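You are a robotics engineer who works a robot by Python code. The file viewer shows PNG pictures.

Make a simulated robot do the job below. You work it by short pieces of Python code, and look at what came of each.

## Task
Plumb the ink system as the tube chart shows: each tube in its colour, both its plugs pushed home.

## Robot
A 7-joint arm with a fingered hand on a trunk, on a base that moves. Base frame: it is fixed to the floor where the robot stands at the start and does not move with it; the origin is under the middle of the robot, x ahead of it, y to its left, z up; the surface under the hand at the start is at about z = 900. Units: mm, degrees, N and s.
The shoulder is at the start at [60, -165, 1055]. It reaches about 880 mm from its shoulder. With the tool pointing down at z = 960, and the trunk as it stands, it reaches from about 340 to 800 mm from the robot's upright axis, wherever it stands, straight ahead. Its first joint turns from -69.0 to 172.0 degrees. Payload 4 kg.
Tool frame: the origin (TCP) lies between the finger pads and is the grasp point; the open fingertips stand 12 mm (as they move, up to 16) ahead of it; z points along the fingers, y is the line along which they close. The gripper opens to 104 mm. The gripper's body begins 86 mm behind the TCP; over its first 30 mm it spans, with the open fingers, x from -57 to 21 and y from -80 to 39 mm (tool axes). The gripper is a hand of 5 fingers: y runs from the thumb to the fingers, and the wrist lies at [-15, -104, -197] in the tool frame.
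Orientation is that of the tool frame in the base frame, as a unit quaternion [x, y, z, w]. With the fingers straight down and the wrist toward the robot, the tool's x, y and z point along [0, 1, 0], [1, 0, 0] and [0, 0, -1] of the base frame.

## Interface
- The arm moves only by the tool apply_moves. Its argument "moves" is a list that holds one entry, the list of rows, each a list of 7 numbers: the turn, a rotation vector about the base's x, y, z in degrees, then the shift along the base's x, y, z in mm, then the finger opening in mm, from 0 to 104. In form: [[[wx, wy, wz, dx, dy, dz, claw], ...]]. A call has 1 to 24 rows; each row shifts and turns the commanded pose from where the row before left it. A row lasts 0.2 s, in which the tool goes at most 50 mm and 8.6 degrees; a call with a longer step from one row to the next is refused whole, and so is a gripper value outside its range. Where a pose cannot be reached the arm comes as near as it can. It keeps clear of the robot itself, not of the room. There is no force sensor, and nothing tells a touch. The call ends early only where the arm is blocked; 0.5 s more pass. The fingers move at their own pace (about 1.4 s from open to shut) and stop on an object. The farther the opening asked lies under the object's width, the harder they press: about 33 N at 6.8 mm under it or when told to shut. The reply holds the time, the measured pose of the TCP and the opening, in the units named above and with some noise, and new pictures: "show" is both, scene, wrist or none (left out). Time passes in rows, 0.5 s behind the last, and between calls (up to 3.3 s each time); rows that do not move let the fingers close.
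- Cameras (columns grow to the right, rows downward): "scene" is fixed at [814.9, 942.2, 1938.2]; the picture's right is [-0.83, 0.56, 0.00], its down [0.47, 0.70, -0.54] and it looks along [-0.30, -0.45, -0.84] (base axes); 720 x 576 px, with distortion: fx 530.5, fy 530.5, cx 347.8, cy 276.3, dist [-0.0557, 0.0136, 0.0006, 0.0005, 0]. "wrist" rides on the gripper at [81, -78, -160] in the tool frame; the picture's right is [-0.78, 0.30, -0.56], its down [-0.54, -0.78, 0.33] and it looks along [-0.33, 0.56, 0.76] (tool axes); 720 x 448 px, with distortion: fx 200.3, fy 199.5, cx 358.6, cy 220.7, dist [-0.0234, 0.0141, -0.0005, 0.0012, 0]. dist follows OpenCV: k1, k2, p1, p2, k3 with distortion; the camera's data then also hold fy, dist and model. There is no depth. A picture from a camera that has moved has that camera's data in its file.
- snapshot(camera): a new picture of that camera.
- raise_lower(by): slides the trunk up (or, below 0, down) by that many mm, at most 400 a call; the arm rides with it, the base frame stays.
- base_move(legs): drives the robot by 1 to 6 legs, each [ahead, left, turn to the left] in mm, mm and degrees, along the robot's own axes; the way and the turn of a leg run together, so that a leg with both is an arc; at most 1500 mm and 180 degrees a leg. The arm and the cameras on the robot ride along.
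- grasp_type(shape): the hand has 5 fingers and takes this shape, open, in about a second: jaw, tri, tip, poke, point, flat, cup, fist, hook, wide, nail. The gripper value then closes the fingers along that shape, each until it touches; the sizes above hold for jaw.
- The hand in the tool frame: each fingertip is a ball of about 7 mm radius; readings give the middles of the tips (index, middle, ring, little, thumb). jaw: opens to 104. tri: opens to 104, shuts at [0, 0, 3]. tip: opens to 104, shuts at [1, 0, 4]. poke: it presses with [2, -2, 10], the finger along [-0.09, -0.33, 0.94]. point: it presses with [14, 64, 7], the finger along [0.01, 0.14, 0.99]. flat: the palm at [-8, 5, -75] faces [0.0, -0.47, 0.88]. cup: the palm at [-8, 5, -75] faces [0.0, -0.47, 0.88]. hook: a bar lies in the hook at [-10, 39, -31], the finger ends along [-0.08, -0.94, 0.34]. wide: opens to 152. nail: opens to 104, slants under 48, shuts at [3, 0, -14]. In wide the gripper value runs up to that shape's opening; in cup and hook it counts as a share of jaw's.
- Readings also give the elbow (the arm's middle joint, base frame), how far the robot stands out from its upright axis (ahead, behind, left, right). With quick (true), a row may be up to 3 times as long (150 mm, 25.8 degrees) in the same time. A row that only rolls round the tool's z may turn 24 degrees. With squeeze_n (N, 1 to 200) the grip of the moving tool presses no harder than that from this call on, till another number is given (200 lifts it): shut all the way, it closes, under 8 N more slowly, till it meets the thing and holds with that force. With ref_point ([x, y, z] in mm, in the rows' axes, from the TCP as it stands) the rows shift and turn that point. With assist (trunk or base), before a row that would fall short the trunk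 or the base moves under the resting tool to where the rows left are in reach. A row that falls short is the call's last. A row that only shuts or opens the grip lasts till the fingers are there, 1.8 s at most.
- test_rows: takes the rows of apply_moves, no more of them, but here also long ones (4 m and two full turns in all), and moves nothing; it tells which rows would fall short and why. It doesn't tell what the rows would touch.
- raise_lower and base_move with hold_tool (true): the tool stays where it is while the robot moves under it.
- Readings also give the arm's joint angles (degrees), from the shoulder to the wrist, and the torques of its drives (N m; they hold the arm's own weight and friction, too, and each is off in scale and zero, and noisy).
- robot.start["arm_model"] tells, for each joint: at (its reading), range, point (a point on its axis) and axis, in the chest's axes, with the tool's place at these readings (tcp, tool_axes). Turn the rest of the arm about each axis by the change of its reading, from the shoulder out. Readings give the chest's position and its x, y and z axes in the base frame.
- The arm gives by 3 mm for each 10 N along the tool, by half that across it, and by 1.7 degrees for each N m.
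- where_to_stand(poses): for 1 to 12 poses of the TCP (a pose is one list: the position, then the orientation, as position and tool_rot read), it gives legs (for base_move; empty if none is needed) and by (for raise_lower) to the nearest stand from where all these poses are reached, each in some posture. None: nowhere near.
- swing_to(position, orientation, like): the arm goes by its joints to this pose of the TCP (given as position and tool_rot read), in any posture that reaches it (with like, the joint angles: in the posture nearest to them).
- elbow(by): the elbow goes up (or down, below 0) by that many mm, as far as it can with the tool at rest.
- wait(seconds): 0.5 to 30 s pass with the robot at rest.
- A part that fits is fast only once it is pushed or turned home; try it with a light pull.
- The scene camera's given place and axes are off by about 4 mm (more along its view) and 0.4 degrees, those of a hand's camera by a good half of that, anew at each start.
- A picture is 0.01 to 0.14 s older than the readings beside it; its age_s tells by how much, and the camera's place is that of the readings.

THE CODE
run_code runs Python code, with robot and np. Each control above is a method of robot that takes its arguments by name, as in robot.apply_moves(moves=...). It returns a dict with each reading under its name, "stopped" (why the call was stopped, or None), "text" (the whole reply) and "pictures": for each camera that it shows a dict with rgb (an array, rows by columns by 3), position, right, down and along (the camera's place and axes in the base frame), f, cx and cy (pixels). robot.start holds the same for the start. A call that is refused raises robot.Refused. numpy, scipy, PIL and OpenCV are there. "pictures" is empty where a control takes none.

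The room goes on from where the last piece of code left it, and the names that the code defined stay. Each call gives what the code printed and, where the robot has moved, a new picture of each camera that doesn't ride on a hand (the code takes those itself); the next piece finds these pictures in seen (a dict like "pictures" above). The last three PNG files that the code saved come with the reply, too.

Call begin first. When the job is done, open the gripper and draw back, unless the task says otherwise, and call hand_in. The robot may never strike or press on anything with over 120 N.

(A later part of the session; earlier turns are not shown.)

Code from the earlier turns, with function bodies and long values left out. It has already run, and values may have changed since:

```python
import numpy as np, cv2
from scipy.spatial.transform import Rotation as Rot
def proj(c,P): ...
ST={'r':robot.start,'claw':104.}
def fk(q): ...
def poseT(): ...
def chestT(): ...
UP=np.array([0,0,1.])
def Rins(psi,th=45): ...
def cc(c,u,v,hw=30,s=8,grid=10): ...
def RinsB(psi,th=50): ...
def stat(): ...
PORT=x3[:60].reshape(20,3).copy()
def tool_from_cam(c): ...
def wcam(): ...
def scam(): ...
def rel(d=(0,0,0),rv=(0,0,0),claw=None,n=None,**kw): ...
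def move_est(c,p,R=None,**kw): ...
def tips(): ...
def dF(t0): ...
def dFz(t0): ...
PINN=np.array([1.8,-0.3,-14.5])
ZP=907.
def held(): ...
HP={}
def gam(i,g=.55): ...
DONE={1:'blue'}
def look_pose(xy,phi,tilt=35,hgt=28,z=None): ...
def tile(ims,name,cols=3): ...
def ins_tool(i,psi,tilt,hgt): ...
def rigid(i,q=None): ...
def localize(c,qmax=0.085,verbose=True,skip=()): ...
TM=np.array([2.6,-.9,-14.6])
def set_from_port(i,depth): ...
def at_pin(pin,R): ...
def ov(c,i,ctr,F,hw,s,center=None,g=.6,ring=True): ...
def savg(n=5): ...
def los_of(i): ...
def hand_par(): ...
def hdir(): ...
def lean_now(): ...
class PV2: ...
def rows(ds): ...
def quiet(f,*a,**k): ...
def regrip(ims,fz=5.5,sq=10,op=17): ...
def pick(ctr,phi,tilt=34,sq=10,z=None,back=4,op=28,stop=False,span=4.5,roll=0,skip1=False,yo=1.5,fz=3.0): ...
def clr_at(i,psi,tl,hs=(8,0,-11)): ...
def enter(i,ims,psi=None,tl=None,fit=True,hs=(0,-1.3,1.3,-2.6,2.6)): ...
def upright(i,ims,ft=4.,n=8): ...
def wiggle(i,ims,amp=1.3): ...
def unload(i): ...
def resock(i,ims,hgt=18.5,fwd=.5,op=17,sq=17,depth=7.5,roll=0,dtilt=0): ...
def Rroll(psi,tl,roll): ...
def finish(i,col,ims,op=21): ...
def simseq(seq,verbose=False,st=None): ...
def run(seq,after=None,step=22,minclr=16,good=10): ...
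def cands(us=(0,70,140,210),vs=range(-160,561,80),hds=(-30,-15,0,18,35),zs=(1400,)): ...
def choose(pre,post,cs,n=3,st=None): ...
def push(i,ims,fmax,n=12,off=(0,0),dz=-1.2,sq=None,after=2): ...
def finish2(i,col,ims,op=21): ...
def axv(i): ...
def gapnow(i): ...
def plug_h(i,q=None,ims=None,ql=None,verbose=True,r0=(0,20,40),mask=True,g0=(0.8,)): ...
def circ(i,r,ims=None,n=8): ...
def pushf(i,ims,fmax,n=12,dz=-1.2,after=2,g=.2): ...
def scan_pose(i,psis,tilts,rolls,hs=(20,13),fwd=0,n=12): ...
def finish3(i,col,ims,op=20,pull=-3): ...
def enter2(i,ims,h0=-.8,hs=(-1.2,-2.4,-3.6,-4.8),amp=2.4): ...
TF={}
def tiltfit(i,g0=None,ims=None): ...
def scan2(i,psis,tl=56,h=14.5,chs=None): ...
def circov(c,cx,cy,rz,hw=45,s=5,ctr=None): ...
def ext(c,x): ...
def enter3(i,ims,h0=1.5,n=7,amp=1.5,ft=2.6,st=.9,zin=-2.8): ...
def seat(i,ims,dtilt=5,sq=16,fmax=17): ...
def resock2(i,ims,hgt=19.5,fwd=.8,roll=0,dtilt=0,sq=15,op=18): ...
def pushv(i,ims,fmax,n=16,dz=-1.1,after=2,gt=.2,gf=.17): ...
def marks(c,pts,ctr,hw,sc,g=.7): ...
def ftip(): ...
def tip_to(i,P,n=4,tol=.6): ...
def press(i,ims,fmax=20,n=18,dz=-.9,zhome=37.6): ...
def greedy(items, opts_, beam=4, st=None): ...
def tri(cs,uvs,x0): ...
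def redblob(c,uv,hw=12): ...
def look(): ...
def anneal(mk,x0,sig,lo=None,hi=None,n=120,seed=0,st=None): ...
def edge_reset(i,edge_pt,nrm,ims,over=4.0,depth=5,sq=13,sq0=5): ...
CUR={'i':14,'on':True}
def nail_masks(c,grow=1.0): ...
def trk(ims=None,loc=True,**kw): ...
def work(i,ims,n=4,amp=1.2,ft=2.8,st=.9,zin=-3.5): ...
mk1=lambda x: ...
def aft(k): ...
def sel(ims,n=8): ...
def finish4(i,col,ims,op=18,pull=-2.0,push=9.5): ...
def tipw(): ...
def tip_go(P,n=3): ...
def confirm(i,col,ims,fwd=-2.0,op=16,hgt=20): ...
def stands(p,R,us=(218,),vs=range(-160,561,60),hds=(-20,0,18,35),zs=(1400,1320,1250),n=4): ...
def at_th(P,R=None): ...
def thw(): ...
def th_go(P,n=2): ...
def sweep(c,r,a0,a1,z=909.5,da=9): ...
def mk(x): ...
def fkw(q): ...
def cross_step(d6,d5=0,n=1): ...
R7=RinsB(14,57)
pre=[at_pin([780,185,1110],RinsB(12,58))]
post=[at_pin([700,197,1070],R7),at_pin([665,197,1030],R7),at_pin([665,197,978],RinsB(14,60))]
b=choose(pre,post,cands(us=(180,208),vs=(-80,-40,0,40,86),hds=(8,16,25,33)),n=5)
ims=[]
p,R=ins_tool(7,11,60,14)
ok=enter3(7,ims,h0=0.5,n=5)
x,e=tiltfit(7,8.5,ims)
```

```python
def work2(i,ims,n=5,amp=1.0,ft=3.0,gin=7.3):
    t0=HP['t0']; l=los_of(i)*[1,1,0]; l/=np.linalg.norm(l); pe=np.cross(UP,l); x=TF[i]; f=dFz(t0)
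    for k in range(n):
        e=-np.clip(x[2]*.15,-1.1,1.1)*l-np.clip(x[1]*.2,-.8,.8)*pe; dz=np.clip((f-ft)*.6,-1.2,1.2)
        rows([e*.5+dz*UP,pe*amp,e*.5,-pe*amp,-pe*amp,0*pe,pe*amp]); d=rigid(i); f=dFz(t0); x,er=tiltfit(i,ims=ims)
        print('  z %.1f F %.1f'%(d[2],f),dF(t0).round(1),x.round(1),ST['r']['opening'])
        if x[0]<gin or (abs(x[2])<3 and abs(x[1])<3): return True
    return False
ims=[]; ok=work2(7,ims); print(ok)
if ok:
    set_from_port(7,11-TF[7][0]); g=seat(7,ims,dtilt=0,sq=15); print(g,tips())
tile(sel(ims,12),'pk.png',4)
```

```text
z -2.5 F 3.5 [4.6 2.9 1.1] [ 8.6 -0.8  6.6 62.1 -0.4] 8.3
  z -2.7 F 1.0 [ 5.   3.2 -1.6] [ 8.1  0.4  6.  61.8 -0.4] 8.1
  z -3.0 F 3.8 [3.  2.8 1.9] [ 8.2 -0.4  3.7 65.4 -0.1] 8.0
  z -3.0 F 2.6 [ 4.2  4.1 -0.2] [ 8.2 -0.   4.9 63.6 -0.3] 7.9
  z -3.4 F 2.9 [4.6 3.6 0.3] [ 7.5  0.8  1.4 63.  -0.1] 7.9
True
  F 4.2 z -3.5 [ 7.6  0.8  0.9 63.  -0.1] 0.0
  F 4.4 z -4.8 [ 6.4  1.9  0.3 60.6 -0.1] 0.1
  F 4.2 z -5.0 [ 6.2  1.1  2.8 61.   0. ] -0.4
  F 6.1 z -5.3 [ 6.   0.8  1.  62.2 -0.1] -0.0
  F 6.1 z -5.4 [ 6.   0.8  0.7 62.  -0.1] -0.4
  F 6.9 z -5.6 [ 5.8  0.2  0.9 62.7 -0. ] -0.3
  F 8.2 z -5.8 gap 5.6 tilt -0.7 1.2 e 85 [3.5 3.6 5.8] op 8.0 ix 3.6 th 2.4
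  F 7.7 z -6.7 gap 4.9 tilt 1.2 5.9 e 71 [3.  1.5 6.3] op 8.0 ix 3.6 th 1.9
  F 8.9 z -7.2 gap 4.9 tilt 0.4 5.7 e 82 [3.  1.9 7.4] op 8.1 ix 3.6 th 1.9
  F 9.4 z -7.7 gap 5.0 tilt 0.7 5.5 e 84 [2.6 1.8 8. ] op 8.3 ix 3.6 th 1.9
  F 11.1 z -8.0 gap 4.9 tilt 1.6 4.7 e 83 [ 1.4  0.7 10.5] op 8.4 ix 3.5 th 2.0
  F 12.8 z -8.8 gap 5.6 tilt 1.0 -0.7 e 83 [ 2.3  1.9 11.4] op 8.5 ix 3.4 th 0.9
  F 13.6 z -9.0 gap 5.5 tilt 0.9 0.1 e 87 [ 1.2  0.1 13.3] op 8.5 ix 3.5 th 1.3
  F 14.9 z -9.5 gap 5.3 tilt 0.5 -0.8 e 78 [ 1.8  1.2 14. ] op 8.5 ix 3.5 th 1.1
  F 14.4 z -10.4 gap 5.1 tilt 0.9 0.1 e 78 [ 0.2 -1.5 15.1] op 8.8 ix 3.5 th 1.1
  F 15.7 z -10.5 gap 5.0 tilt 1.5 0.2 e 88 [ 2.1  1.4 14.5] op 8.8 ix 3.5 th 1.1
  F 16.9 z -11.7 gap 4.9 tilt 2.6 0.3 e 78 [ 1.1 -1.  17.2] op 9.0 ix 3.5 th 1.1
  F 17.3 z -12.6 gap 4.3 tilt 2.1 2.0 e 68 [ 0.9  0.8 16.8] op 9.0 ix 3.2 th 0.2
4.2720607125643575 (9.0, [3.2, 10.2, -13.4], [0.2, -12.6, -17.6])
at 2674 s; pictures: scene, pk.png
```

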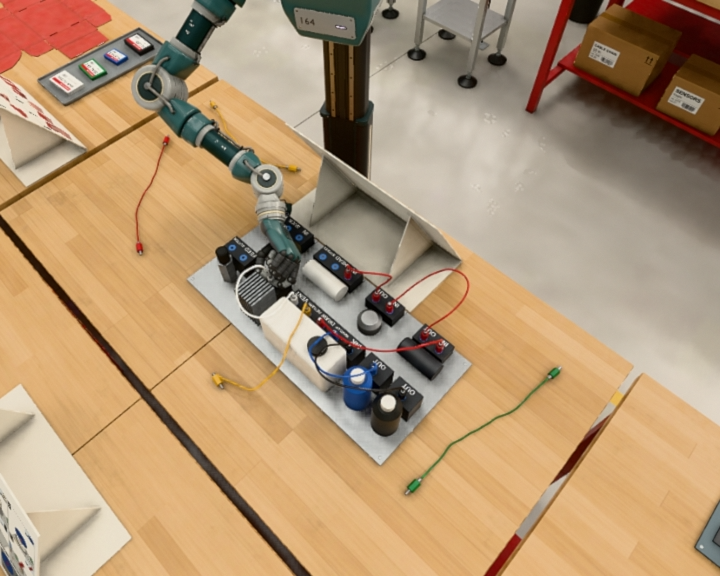

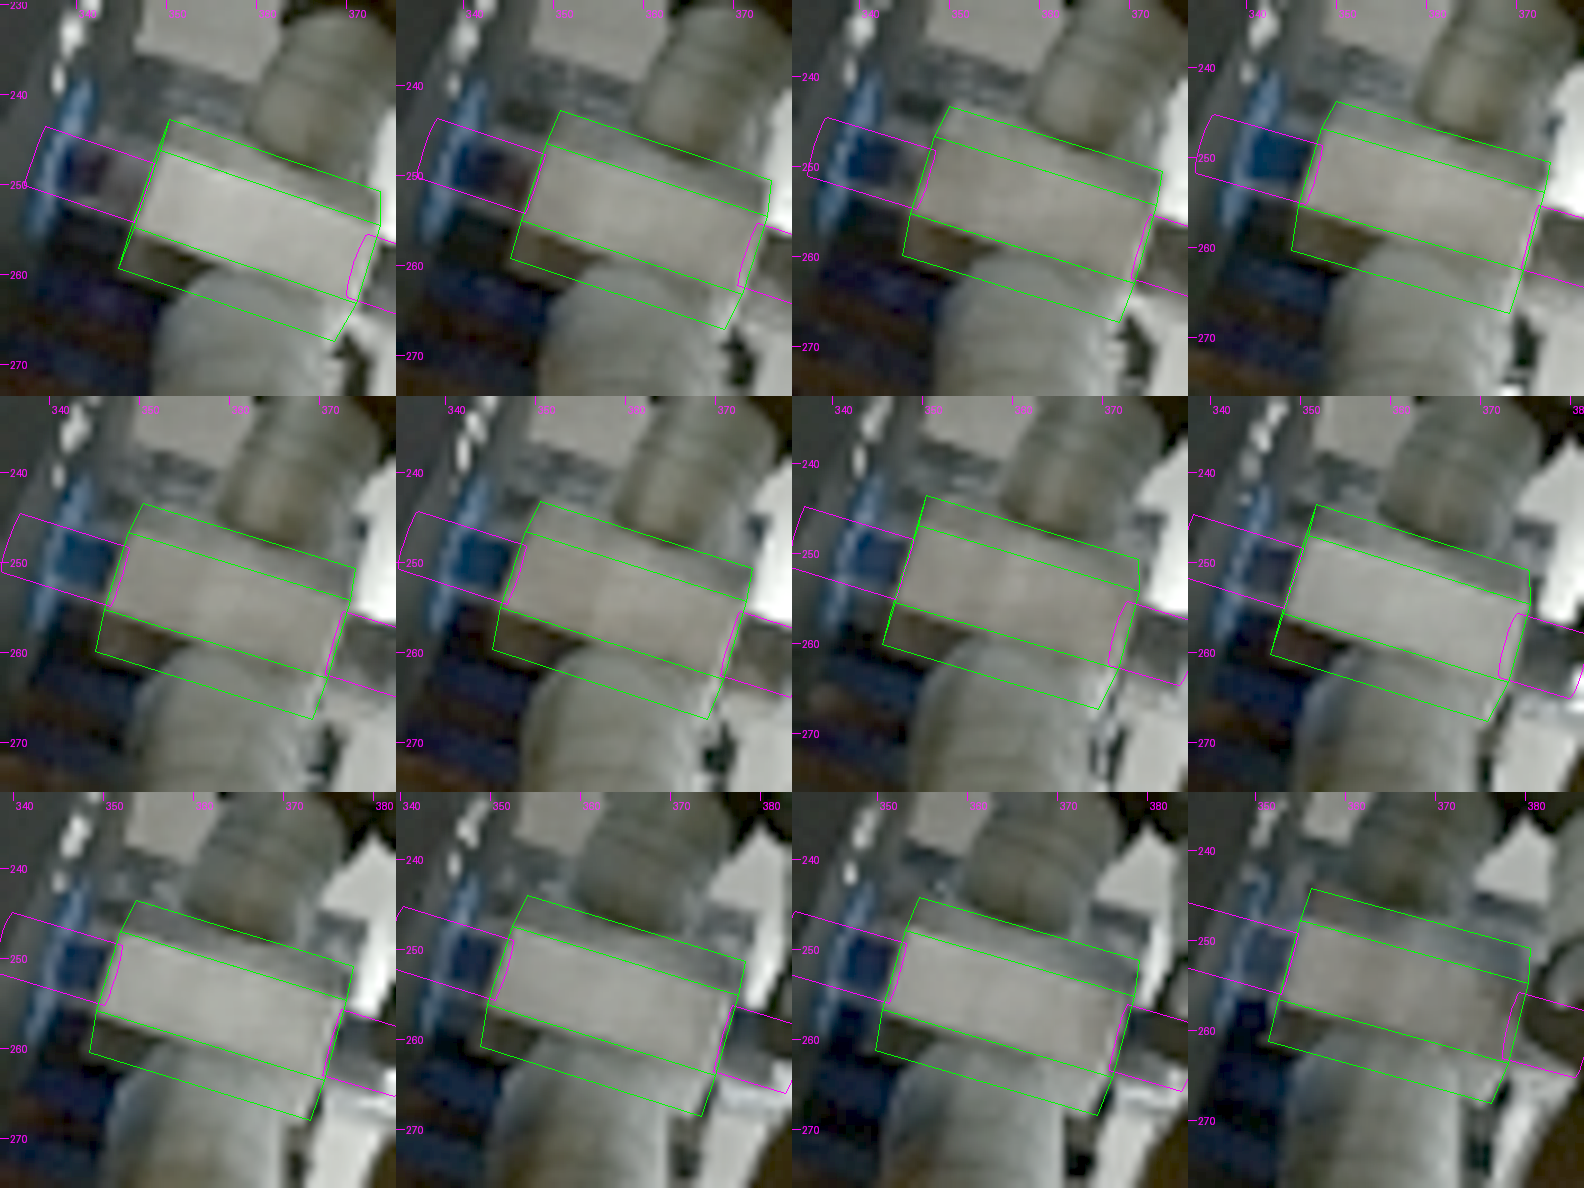

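```python
ims=[]; resock2(7,ims,hgt=22.5,fwd=-1,sq=15,op=17); g=pushv(7,ims,16,n=16,after=3); print(g,tips()); tile(sel(ims),'pk.png',4)
```

```text
pin at [-0.74 -0.59 21.92]
  free [ 4.4 -0.1  4.8  6.4 -0.1]
   (8.6, [3.0, 10.9, -14.3], [3.1, -12.7, -15.0]) [-0.8  0.9 -0.1]
  F 2.8 z -6.8 gap 4.2 tilt -0.2 3.5 e 84 [1.1 2.5 1.4] op 8.6 ix 3.0 th 3.1
  F 4.3 z -6.8 gap 4.1 tilt 0.2 4.9 e 84 [-1.2 -0.7  4.8] op 8.6 ix 3.0 th 2.1
  F 4.4 z -7.0 gap 4.1 tilt 0.1 4.3 e 84 [0.1 0.5 4.2] op 8.6 ix 3.0 th 2.1
  F 6.4 z -7.6 gap 4.2 tilt 0.6 5.1 e 79 [1.4 1.7 5.4] op 8.7 ix 3.0 th 2.3
  F 7.5 z -7.9 gap 4.0 tilt 1.2 6.1 e 88 [-1.4 -1.9  8.6] op 8.7 ix 3.0 th 2.3
  F 10.0 z -8.3 gap 3.8 tilt 2.6 6.4 e 77 [-0.9  0.4 10. ] op 9.1 ix 3.0 th 1.3
  F 9.6 z -8.6 gap 3.8 tilt 2.7 6.6 e 78 [-1.3 -0.8 10.3] op 9.1 ix 3.0 th 1.3
  F 10.8 z -8.8 gap 4.0 tilt 1.0 6.8 e 82 [-0.2  2.6  9.6] op 9.2 ix 3.0 th 1.7
  F 9.3 z -11.7 gap 1.1 tilt -1.0 7.2 e 80 [-0.1  1.6  8.5] op 9.2 ix 3.0 th 2.2
  HOME
  F 9.6 z -11.9 gap 1.0 tilt -0.9 6.7 e 83 [-0.7  1.6  9. ] op 9.2 ix 3.0 th 2.2
  F 10.6 z -13.0 gap -0.1 tilt -2.2 6.6 e 68 [-0.7  1.2 10.2] op 9.2 ix 3.0 th 2.2
  F 11.6 z -13.2 gap -0.3 tilt -2.4 6.6 e 62 [-0.4  0.3 11.6] op 9.2 ix 3.0 th 2.2
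-0.300537711213777 (9.2, [3.0, 10.9, -14.3], [2.2, -12.7, -15.9])
at 2688 s; pictures: scene, pk.png
```

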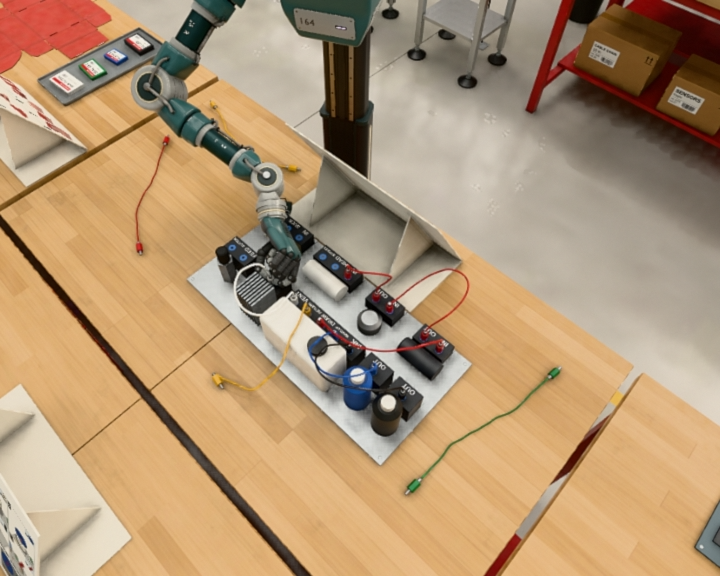

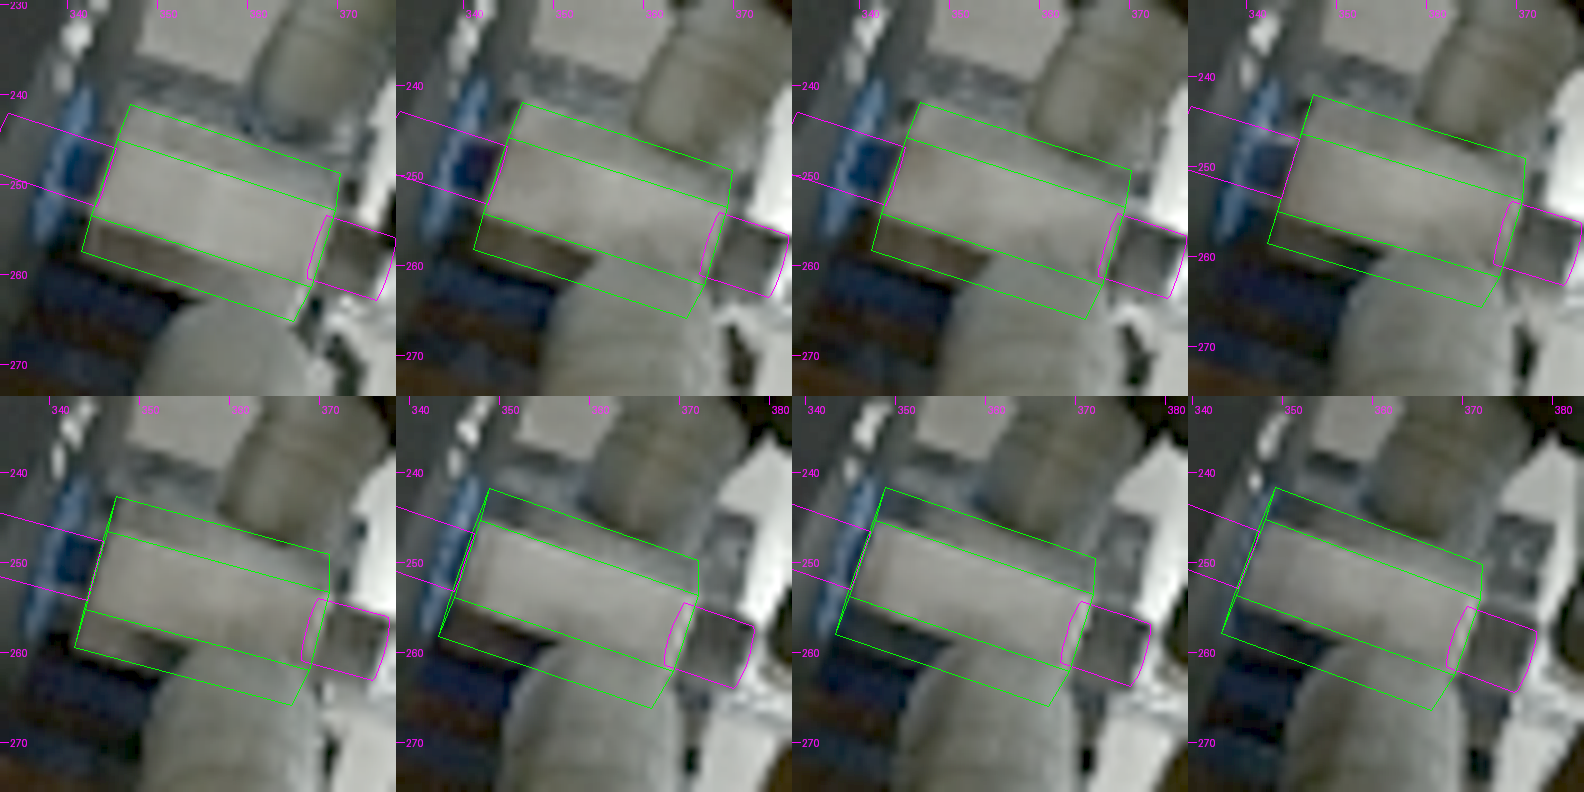

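```python
ims=[]; t0=HP['t0']
for k in range(4):
    rel([0,0,-1]); d=rigid(7); f=dFz(t0); x,e=tiltfit(7,g0=.5); print(round(f,1),d[2].round(1),x.round(1))
    if f>14: break
g=finish4(7,'white',ims,op=17); h=hdir(); rel(-h*10+[0,0,3]); g=plug_h(7,ims=ims); rel(-h*8+[0,0,25]); rel([0,0,40]); tile(ims,'pk.png',3); stat()
```

```text
13.3 -13.7 [-0.3 -0.9  6.4  7.2 -0.3]
13.5 -14.7 [-0.8  1.3  7.6 61.1 -0.1]
13.6 -15.9 [-0.  -0.2  4.7  2.3 -0.3]
13.1 -16.7 [-0.4 -0.2  4.2 -0.8 -0. ]
  pulled [10.7, 7.5, 5.4, 3.0, 1.7, 0.3, -0.1, -2.9] gap -0.4
  pushed [0.4, 1.9, 4.9, 7.8, 8.3, 8.9, 11.4] gap -0.2
gap 66 [0.2, 7.8, -0.1, 0.4]
gap 63 [-0.3, -7.4, 0.4, -0.5]
t 2703.5 tcp [ 660.73  196.97 1047.  ] q [ 55.  31. -93. 109. -14. -54.  14.] elb [ 596. -241. 1225.] open 17.5 clr [27. 58.] chest [ 184.  -79. 1399.]
at 2703 s; pictures: scene, pk.png
```

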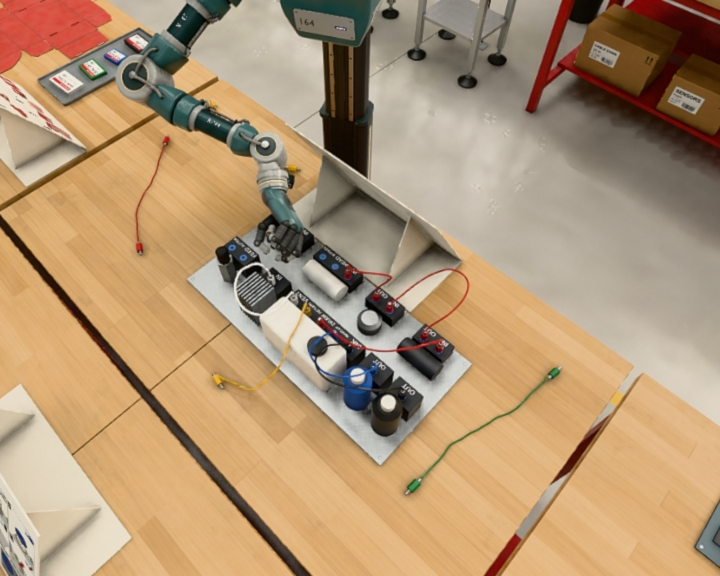

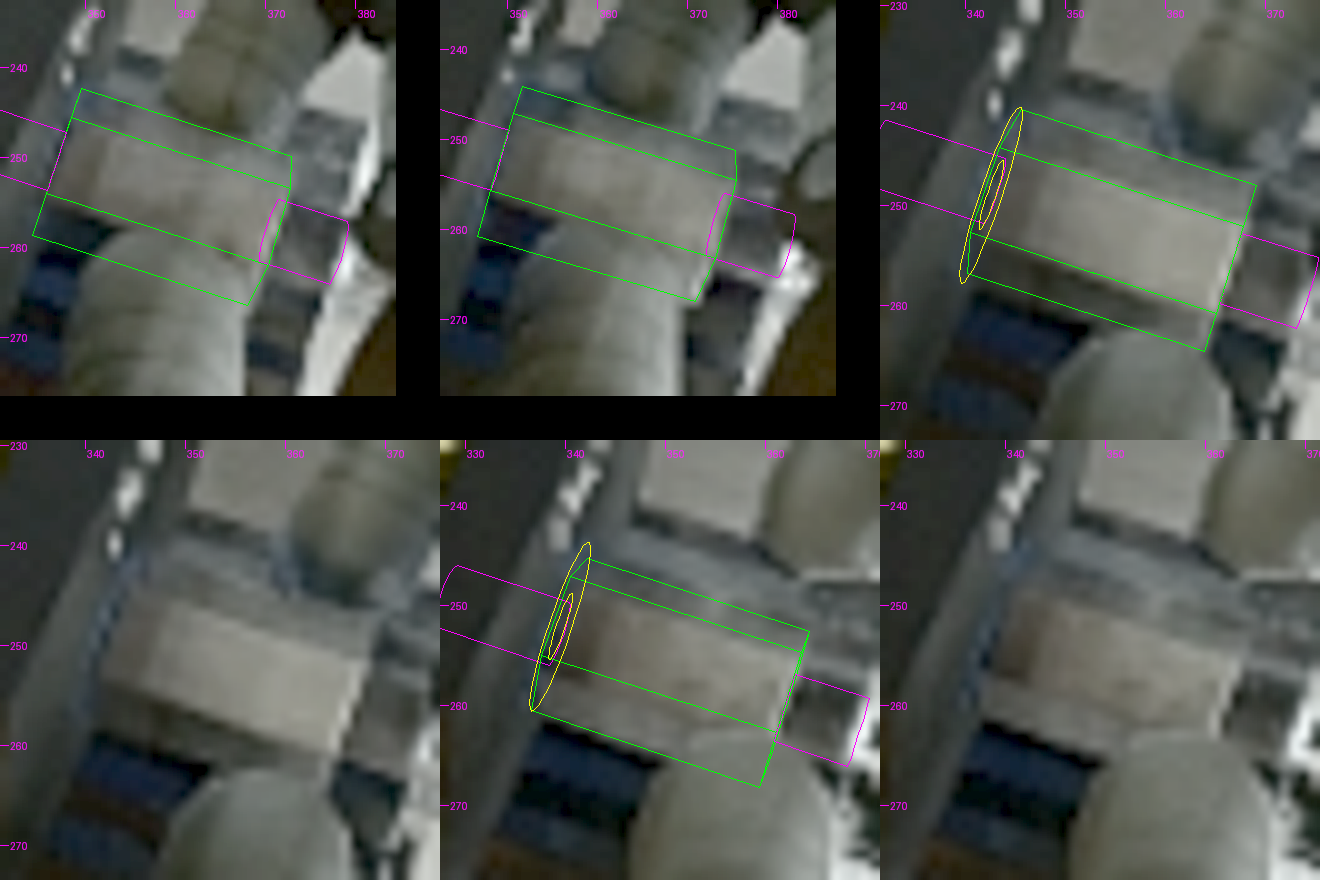

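```python
CUR.update(i=-1,col='red'); ST['claw']=40
scan_pose(8,[0,6,12,18,24,30],[56,60],[0],hs=(24,15),fwd=1,n=8)
Rr=Rins(65,33); lp=look_pose([799,-145],65,33); R8=RinsB(14,57)
pre=[at_pin([690,150,1110],RinsB(5,48)),at_pin([760,-40,1100],RinsB(-45,5))]
post=[at_pin([790,-140,990],Rr),lp,at_pin([798,-148,909],Rr)]
print(simseq(pre+post,verbose=True)[0]); b=choose(pre,post,cands(us=(100,150,200),vs=(-160,-80,0),hds=(0,12,25)),n=5)
```

```text
9.5 6 56 0 [7, 7, 12, 26, 30, 30, 27, 42, 45, 34, 59, 51, 9, 26, 28, 42, 46] 48.0 66.0
9.5 12 56 0 [7, 7, 11, 25, 31, 30, 27, 44, 46, 34, 59, 51, 9, 26, 27, 41, 45] 56.0 81.0
9.5 18 56 0 [7, 7, 11, 24, 32, 29, 27, 45, 47, 34, 59, 52, 9, 26, 27, 39, 45] 54.0 97.0
9.0 6 60 0 [7, 7, 11, 25, 28, 29, 26, 44, 47, 36, 61, 49, 9, 24, 25, 40, 43] 37.0 64.0
9.0 12 60 0 [7, 7, 11, 23, 29, 29, 26, 45, 48, 36, 61, 50, 9, 24, 25, 38, 43] 48.0 80.0
9.0 18 60 0 [7, 7, 11, 23, 31, 29, 26, 46, 49, 36, 61, 50, 9, 24, 25, 36, 43] 51.0 97.0
8.6 0 56 0 [7, 7, 12, 27, 30, 30, 27, 41, 44, 34, 58, 51, 9, 26, 28, 44, 46] 42.0 52.0
8.4 0 60 0 [7, 7, 12, 26, 28, 29, 26, 43, 46, 36, 61, 49, 9, 24, 26, 42, 43] 31.0 50.0
   [ 690.  150. 1110.] q[ 65.  39. -89. 114.  13. -54.  10.] clr 49 fing 74 marg 30 j6 53 err 0.0 score 23.1
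   [ 760.  -40. 1100.] q[ 62.  63. -76. 110.  51. -54.  33.] clr 66 fing 85 marg 28 j6 54 err 0.0 score 23.2
   [ 790. -140.  990.] q[ 26.  67. -60. 105.   6. -47. 130.] clr 135 fing 83 marg 34 j6 44 err 0.0 score 23.4
   [ 785. -143.  935.] q[ 22.  62. -61.  97.  -2. -43. 135.] clr 80 fing 28 marg 37 j6 43 err 0.0 score 23.5
   [ 798. -148.  909.] q[ 22.  59. -61.  90.  -4. -39. 135.] clr 54 fing 2 marg 37 j6 39 err 0.0 score 23.2
23.54696264808926
pre 23.5 [(23.9, (200, 0, 0, 1400)), (23.9, (150, 0, 12, 1400)), (23.9, (200, 0, 12, 1400)), (23.9, (200, -160, 12, 1400)), (23.9, (100, -160, 25, 1400))]
at 2703 s; pictures: none, as the robot has not moved
```

```python
ok=run([at_pin([680,180,1090],RinsB(10,52))]+pre+post[:2]); rel()
ok=ok and pick(np.array([799,-145,ZP]),65,tilt=33,roll=0,yo=0,fz=4.5,back=3.5); print(ok); stat()
```

```text
t 2713.4 tcp [ 787.23 -136.33  922.4 ] q [ 24.  63. -63.  99.  -2. -44. 137.] elb [ 500. -436. 1242.] open 40.2 clr [83. 30.] chest [ 185.  -83. 1400.]
fit1 [ 798.48 -144.21   63.98    2.12] 9.0
fit2 [ 800.04 -144.37   63.34    1.36] 8.6
touch [-0.1 -0.6 -0.   0.2  1.7  3.5  4.7] pin [ 798.74 -148.58  907.29]
fit3 [ 800.   -144.29   62.88    7.91] 9.3 in tool [  5.3   -1.43 -12.17]
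(10.1, [2.9, 10.7, -13.6], [2.7, -13.5, -15.2])
(9.5, [3.5, 10.9, -13.1], [2.7, -13.5, -15.2])
  fit2 [(67, -5.0, 62), (62, -2.5, 59), (57, 0.0, 57), (52, 2.5, 58), (48, 5.0, 65), (43, 7.5, 78)]
  grip: along 3.2 shallow 1.2 theta 57.0 yaw 0.4 off flats 18
     tip [23.71 -1.16  0.55]
True
t 2723.8 tcp [ 803.42 -143.75  906.7 ] q [ 24.  61. -63.  94.  -3. -43. 137.] elb [ 503. -428. 1232.] open 9.5 clr [66. 13.] chest [ 184.  -82. 1398.]
at 2724 s; pictures: scene, pk.png
```

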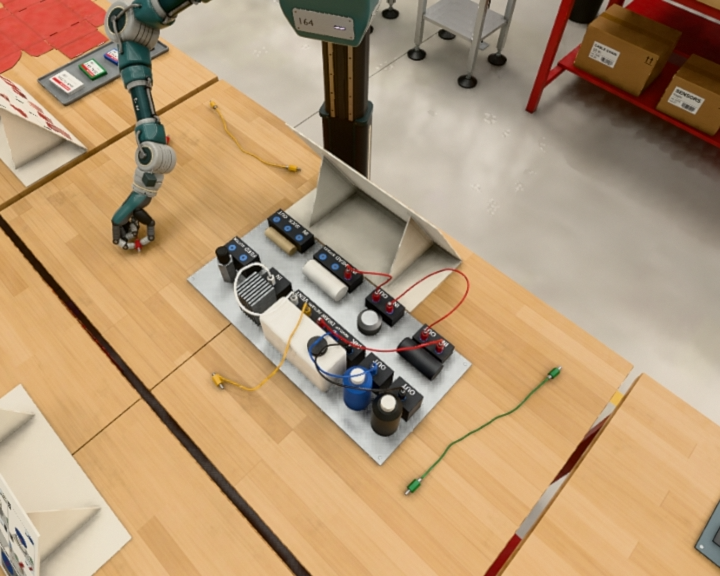

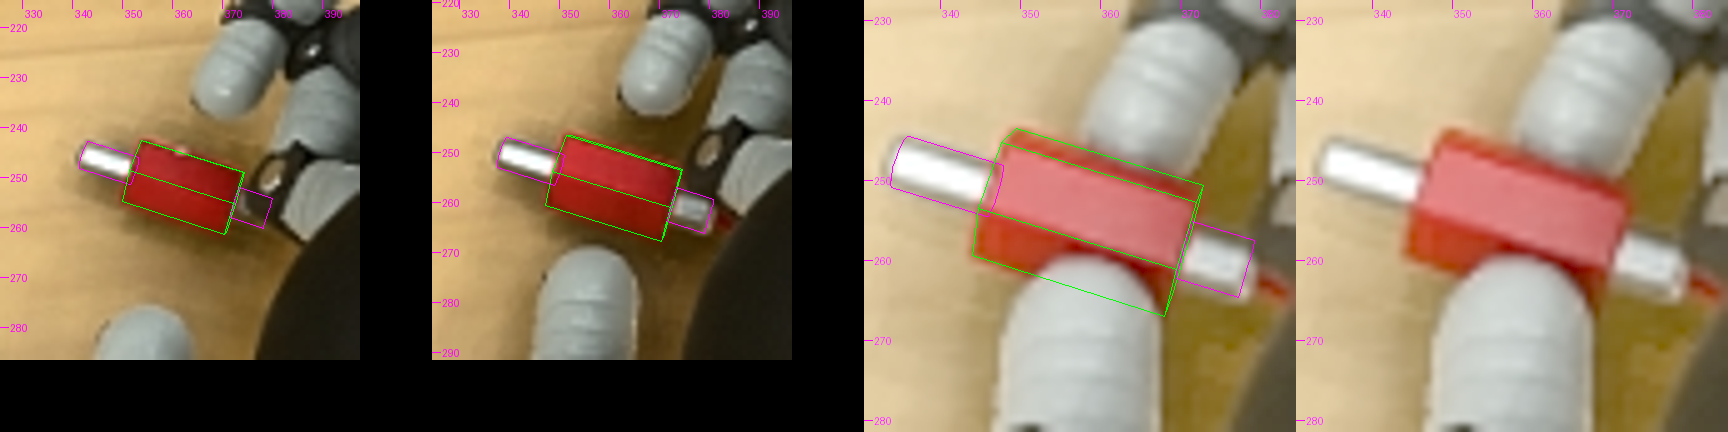

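```python
rel(claw=0,squeeze_n=13,n=2); CUR.update(i=8,col='red'); R8=RinsB(6,57)
def mk(x):
    return [at_pin([800,-160,1020],Rins(66,33)),at_pin([830,-160,1170],Rins(x[0],x[1])),at_pin([895,-130,1225],Rins(x[2],x[3])),at_pin([830,-120,1190],RinsB(x[4],x[5])),('b',x[6],x[7],x[8],1400),at_pin([720,0,1130],RinsB(x[9],55)),at_pin([665,100,1060],R8),at_pin([665,100,978],RinsB(6,60))]
X8=anneal(mk,[75,30,95,20,-55,40,200,-130,10,-15],[8,6,8,8,10,8,15,30,6,8],[60,10,70,0,-90,10,100,-165,-20,-40],[95,50,120,40,-30,65,212,0,35,10],n=200)
seq=mk(X8); s,_=simseq(seq,verbose=True)
```

```text
score 21.0 [76.0, 14.0, 75.0, 23.0, -58.0, 28.0, 100.0, -123.0, 18.0, -26.0] 199
   [ 800. -160. 1020.] q[ 31.  72. -63. 107.  11. -44. 128.] clr 89 fing 36 marg 37 j6 42 err 0.0 score 23.5
   [ 830. -160. 1170.] q[ 56.  74. -60. 109.  47. -69.  83.] clr 194 fing 138 marg 33 j6 47 err 0.0 score 23.4
   [ 895. -130. 1225.] q[ 62.  66. -56.  97.  52. -66.  78.] clr 296 fing 281 marg 39 j6 66 err 0.0 score 23.5
   [ 830. -120. 1190.] q[ 68.  64. -70. 110.  39. -77.  31.] clr 255 fing 278 marg 34 j6 67 err 0.0 score 23.4
   ('b', np.float64(100.0), np.float64(-123.31851289159131), np.float64(18.419560620228307), 1400) q[ 74.  41. -72.  83.  38. -72.  21.] clr 255 fing 0 marg 34 j6 72 err 0.0 score 23.4
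   [ 720.    0. 1130.] q[ 67.  36. -88. 104.   6. -70.  19.] clr 66 fing 120 marg 40 j6 70 err 0.0 score 23.4
   [ 665.  100. 1060.] q[ 63.  31. -95.  98.  -3. -40.  14.] clr 50 fing 43 marg 40 j6 40 err 0.0 score 23.2
   [665. 100. 978.] q[ 52.  27. -92.  86. -22. -35.  21.] clr 43 fing 3 marg 50 j6 35 err 0.0 score 20.5
at 2725 s; pictures: scene
```

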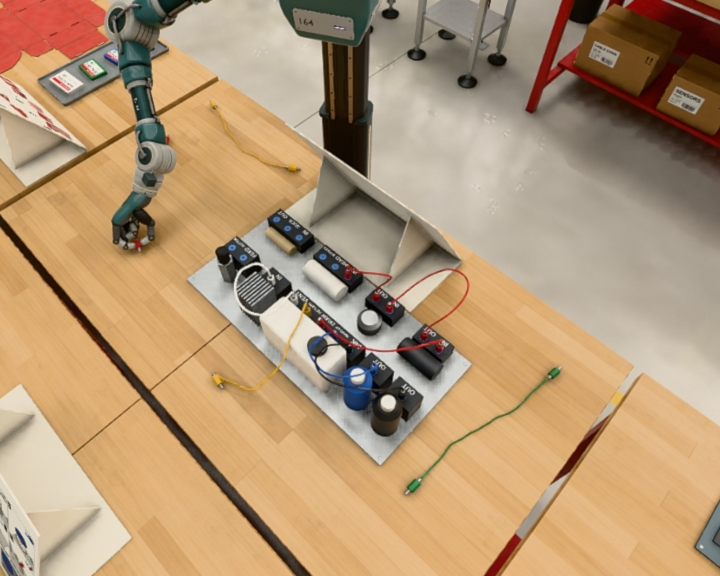

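```python
seq2=seq[:4]+seq[5:]; s,_=simseq(seq2,verbose=True); sq_=seq2 if s>17 else seq; ims=[]
def aft2(k):
    ims.append(gam(cc(wcam(),355,254,30,5),.7)); 
    if k in (2,3): ims.append(cc(scam(),130,220,100,1).resize((300,300)))
    return held()
ok=run(sq_[:-1],aft2,step=16); trk(ims); print(rigid(8),lean_now()); tile(ims,'pk.png',5)
```

```text
[ 800. -160. 1020.] q[ 31.  72. -63. 107.  11. -44. 128.] clr 89 fing 36 marg 37 j6 42 err 0.0 score 23.5
   [ 830. -160. 1170.] q[ 56.  74. -60. 109.  47. -69.  83.] clr 194 fing 138 marg 33 j6 47 err 0.0 score 23.4
   [ 895. -130. 1225.] q[ 62.  66. -56.  97.  52. -66.  78.] clr 296 fing 281 marg 39 j6 66 err 0.0 score 23.5
   [ 830. -120. 1190.] q[ 68.  64. -70. 110.  39. -77.  31.] clr 255 fing 278 marg 34 j6 67 err 0.0 score 23.4
   [ 720.    0. 1130.] q[ 61.  51. -87. 126.   0. -82.  25.] clr 66 fing 120 marg 18 j6 78 err 0.0 score 22.6
   [ 665.  100. 1060.] q[ 57.  45. -96. 119. -13. -54.  20.] clr 50 fing 43 marg 18 j6 54 err 0.0 score 23.0
   [665. 100. 978.] q[ 47.  41. -97. 106. -30. -50.  28.] clr 43 fing 3 marg 29 j6 50 err 0.0 score 20.3
t 2741.7 tcp [ 678.96  102.21 1051.8 ] q [ 56.  46. -95. 119. -14. -54.  19.] elb [ 587. -323. 1253.] open 9.1 clr [49. 44.] chest [ 184.  -80. 1398.]
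  fit2 [(72, -5.0, 127), (67, -2.5, 125), (63, 0.0, 130), (57, 2.5, 139), (52, 5.0, 146), (47, 7.5, 156)]
  grip: along 3.5 shallow -1.1 theta 67.2 yaw -2.1 off flats 6
     tip [27.13 -2.36 -5.28]
[-4.62 -1.08 66.91] 10.002368957590173
at 2742 s; pictures: scene, pk.png
```

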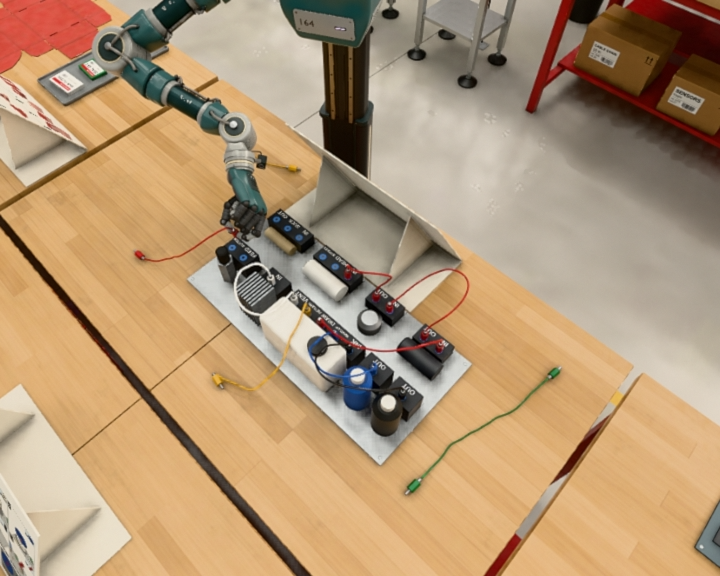

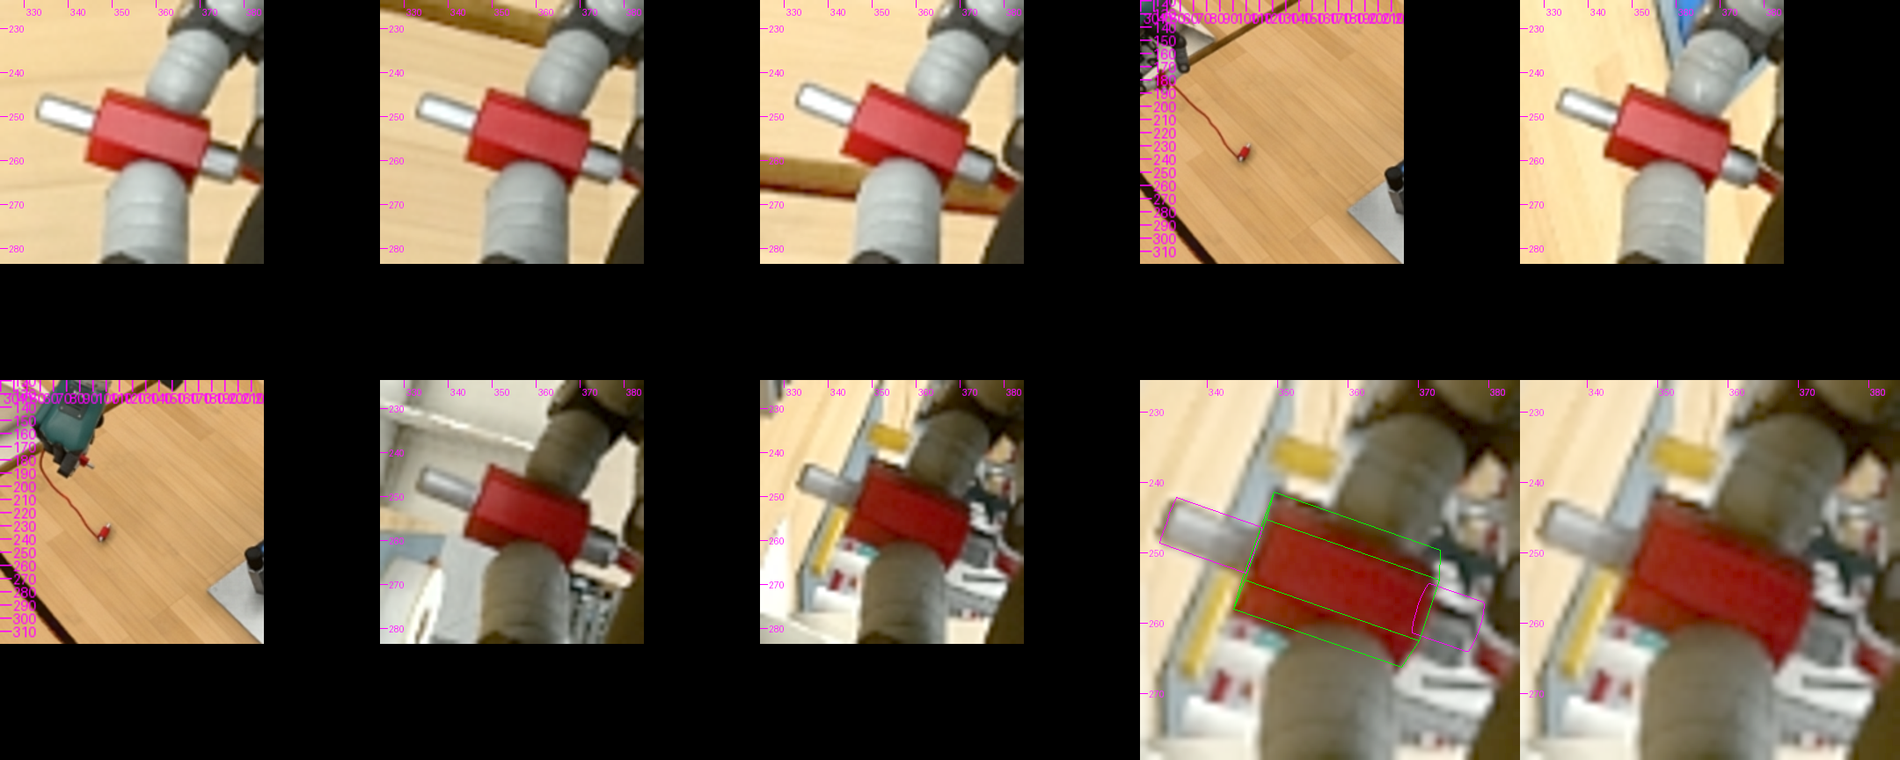

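```python
ims=[]
p,R=ins_tool(8,8,58,32); ok=run([(p+[-2,0,0],R)]); trk(ims)
p,R=ins_tool(8,8,60,13); move_est(wcam(),p,R); rel(); trk(ims); print(rigid(8),lean_now(),tips(),'pin',HP['p']+HP['R']@TM-PORT[8])
ok=enter3(8,ims,h0=0.8,n=3); print(ok,tips(),dF(HP['t0']).round(1)); x,e=tiltfit(8,8.5,ims); print(x.round(1),e); tile(ims,'pk.png',5)
```

```text
t 2742.6 tcp [ 678.63  105.86 1020.4 ] q [ 53.  44. -96. 115. -20. -50.  21.] elb [ 584. -316. 1240.] open 9.1 clr [54. 19.] chest [ 184.  -81. 1399.]
  fit2 [(80, -5.0, 104), (76, -2.5, 95), (72, 0.0, 92), (68, 2.5, 97), (63, 5.0, 110), (58, 7.5, 116)]
  grip: along 3.5 shallow 1.5 theta 72.3 yaw -0.0 off flats 10
     tip [26.99 -1.55 -5.03]
  fit2 [(78, -5.0, 101), (74, -2.5, 96), (72, 0.0, 99), (68, 2.5, 106), (63, 5.0, 116), (57, 7.5, 119)]
  grip: along 3.9 shallow 0.6 theta 74.2 yaw -1.6 off flats 8
     tip [27.94 -2.3  -6.52]
[-0.27 -0.83 13.46] 14.360669235932916 (9.4, [3.6, 10.2, -13.8], [4.4, -14.1, -14.7]) pin [ 5.25  1.35 39.43]
   [ 0.04 -0.03  6.94] lean 14.2
  peck: contact los -0.7 perp -1.9 z -3.7 | end z -3.7 F 2.2
IN by peck
True (8.4, [3.7, 10.1, -13.9], [4.4, -14.1, -14.7]) [1.  1.7 1.1]
[ 7.7 -3.   3.2 -4.9 -1.5] 160.56051702789023
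at 2749 s; pictures: scene, pk.png
```

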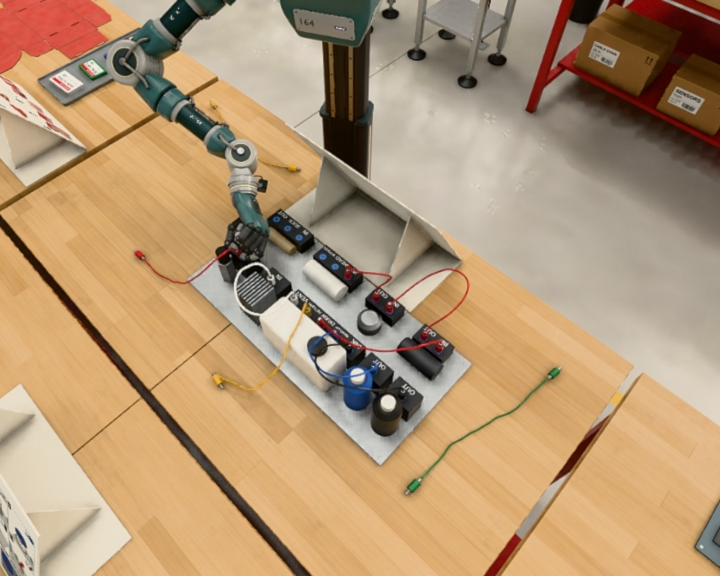

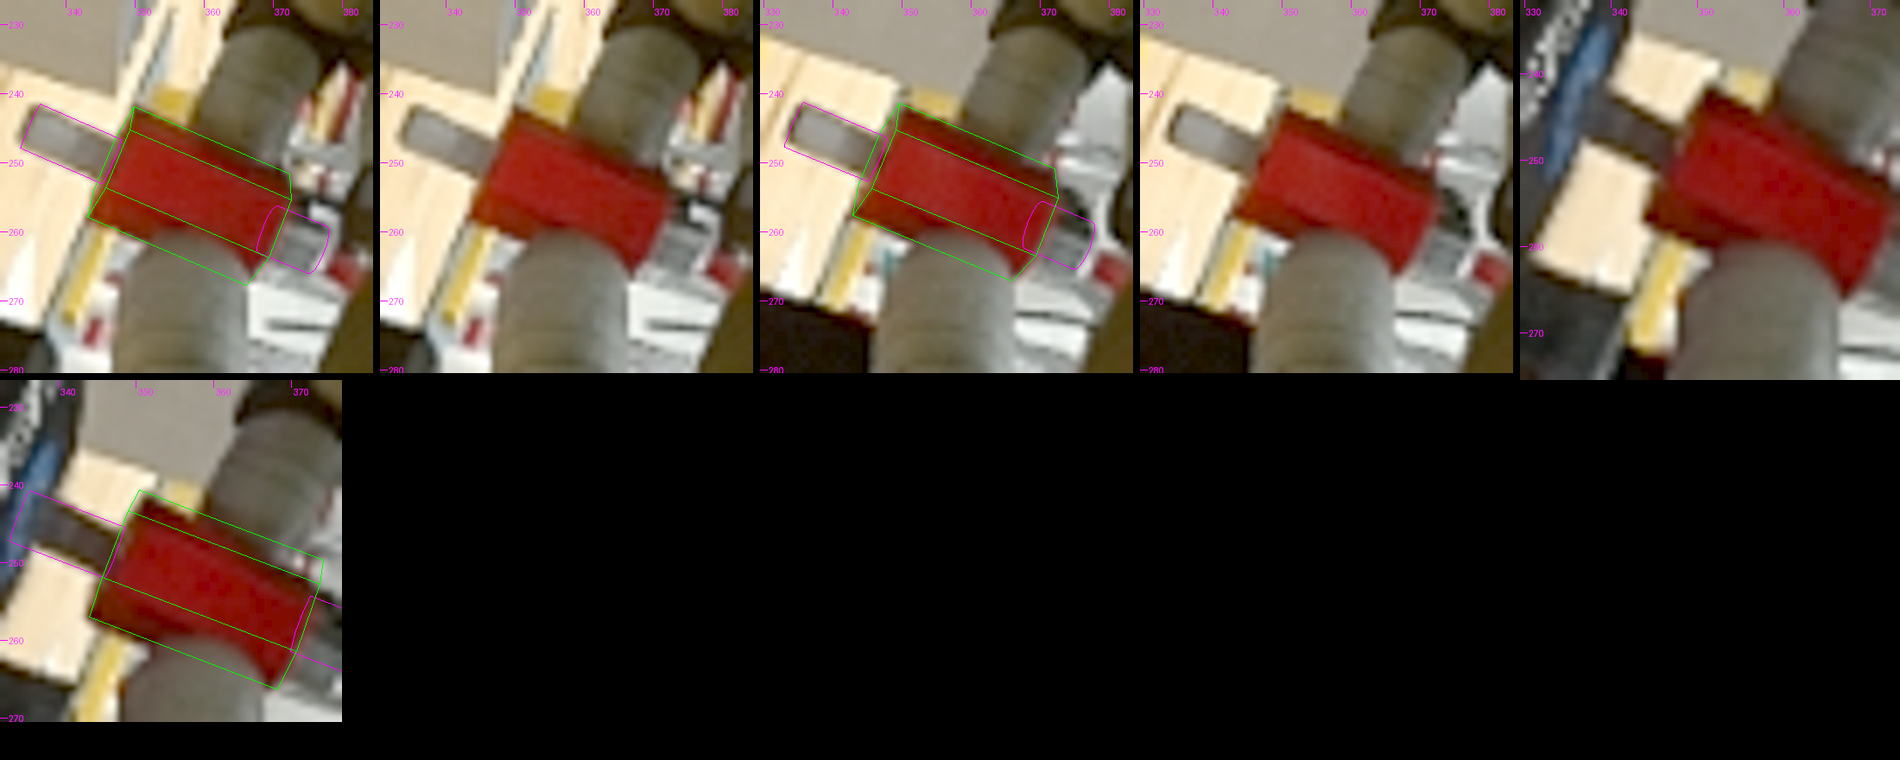

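```python
q=wcam(); ql=localize(q,skip=tuple(DONE)); print(ql['position']-q['position'])
p,R=tool_from_cam(ql); c_=p+R@HP['c']; F_=R@HP['F']
tile([ov(ql,8,c_,F_,22,14,PORT[8]+8*UP,.6),ov(ql,8,c_,None,22,14,PORT[8]+8*UP,.6,ring=False),gam(cc(q,345,240,150,2),.7)],'pk.png',3)
```

```text
  no rings []
[0.43 0.13 0.24]
at 2749 s; pictures: pk.png
```

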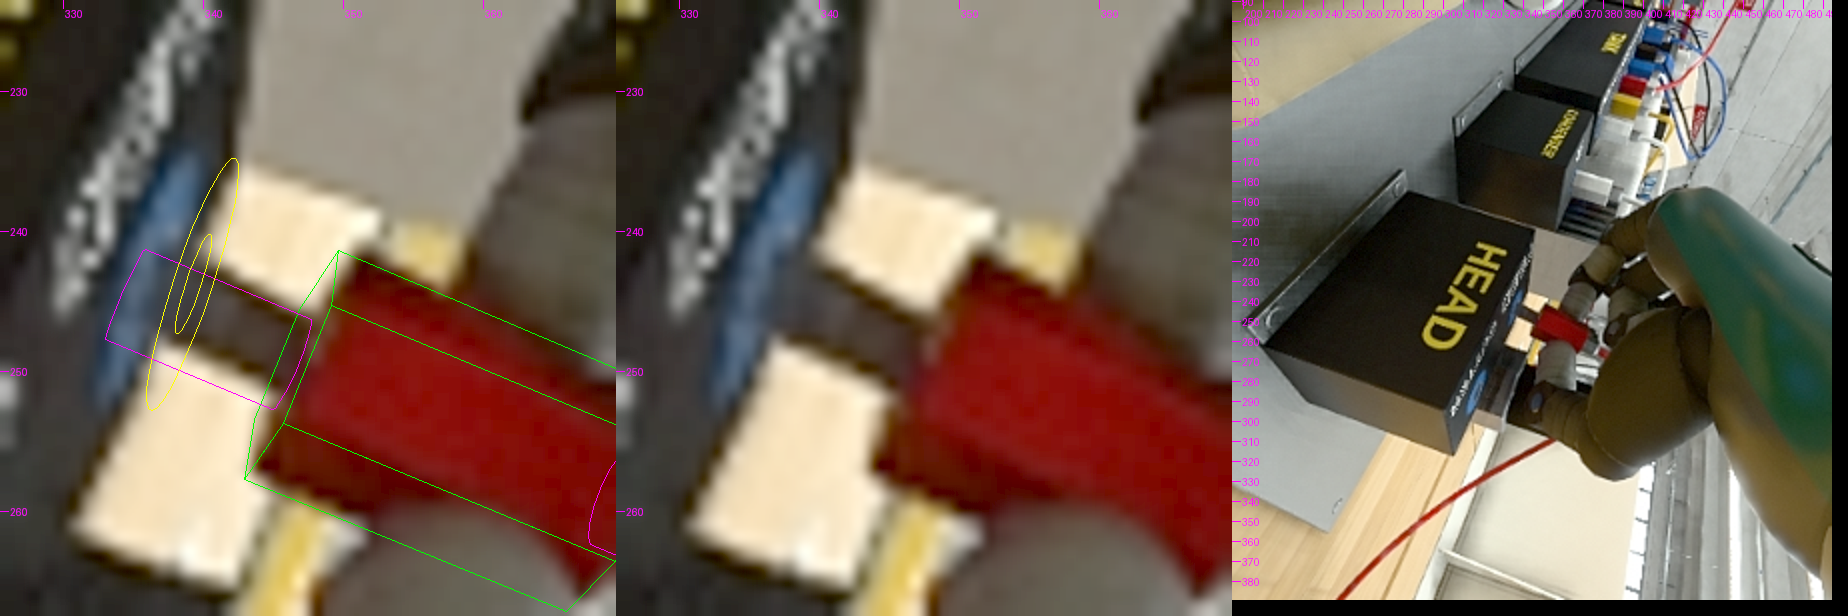

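```python
print(PORT[[7,8,9]]); print(q['position'],proj(q,PORT[8]),proj(q,PORT[9]))
gam(cc(q,325,270,40,12),.6).save('a.png')
```

```text
[[664.21 196.91 965.07]
 [663.75  99.91 966.69]
 [663.52  60.16 966.8 ]]
[521.     4.19 991.9 ] [339.62 244.03] [321.14 285.76]
at 2749 s; pictures: a.png
```

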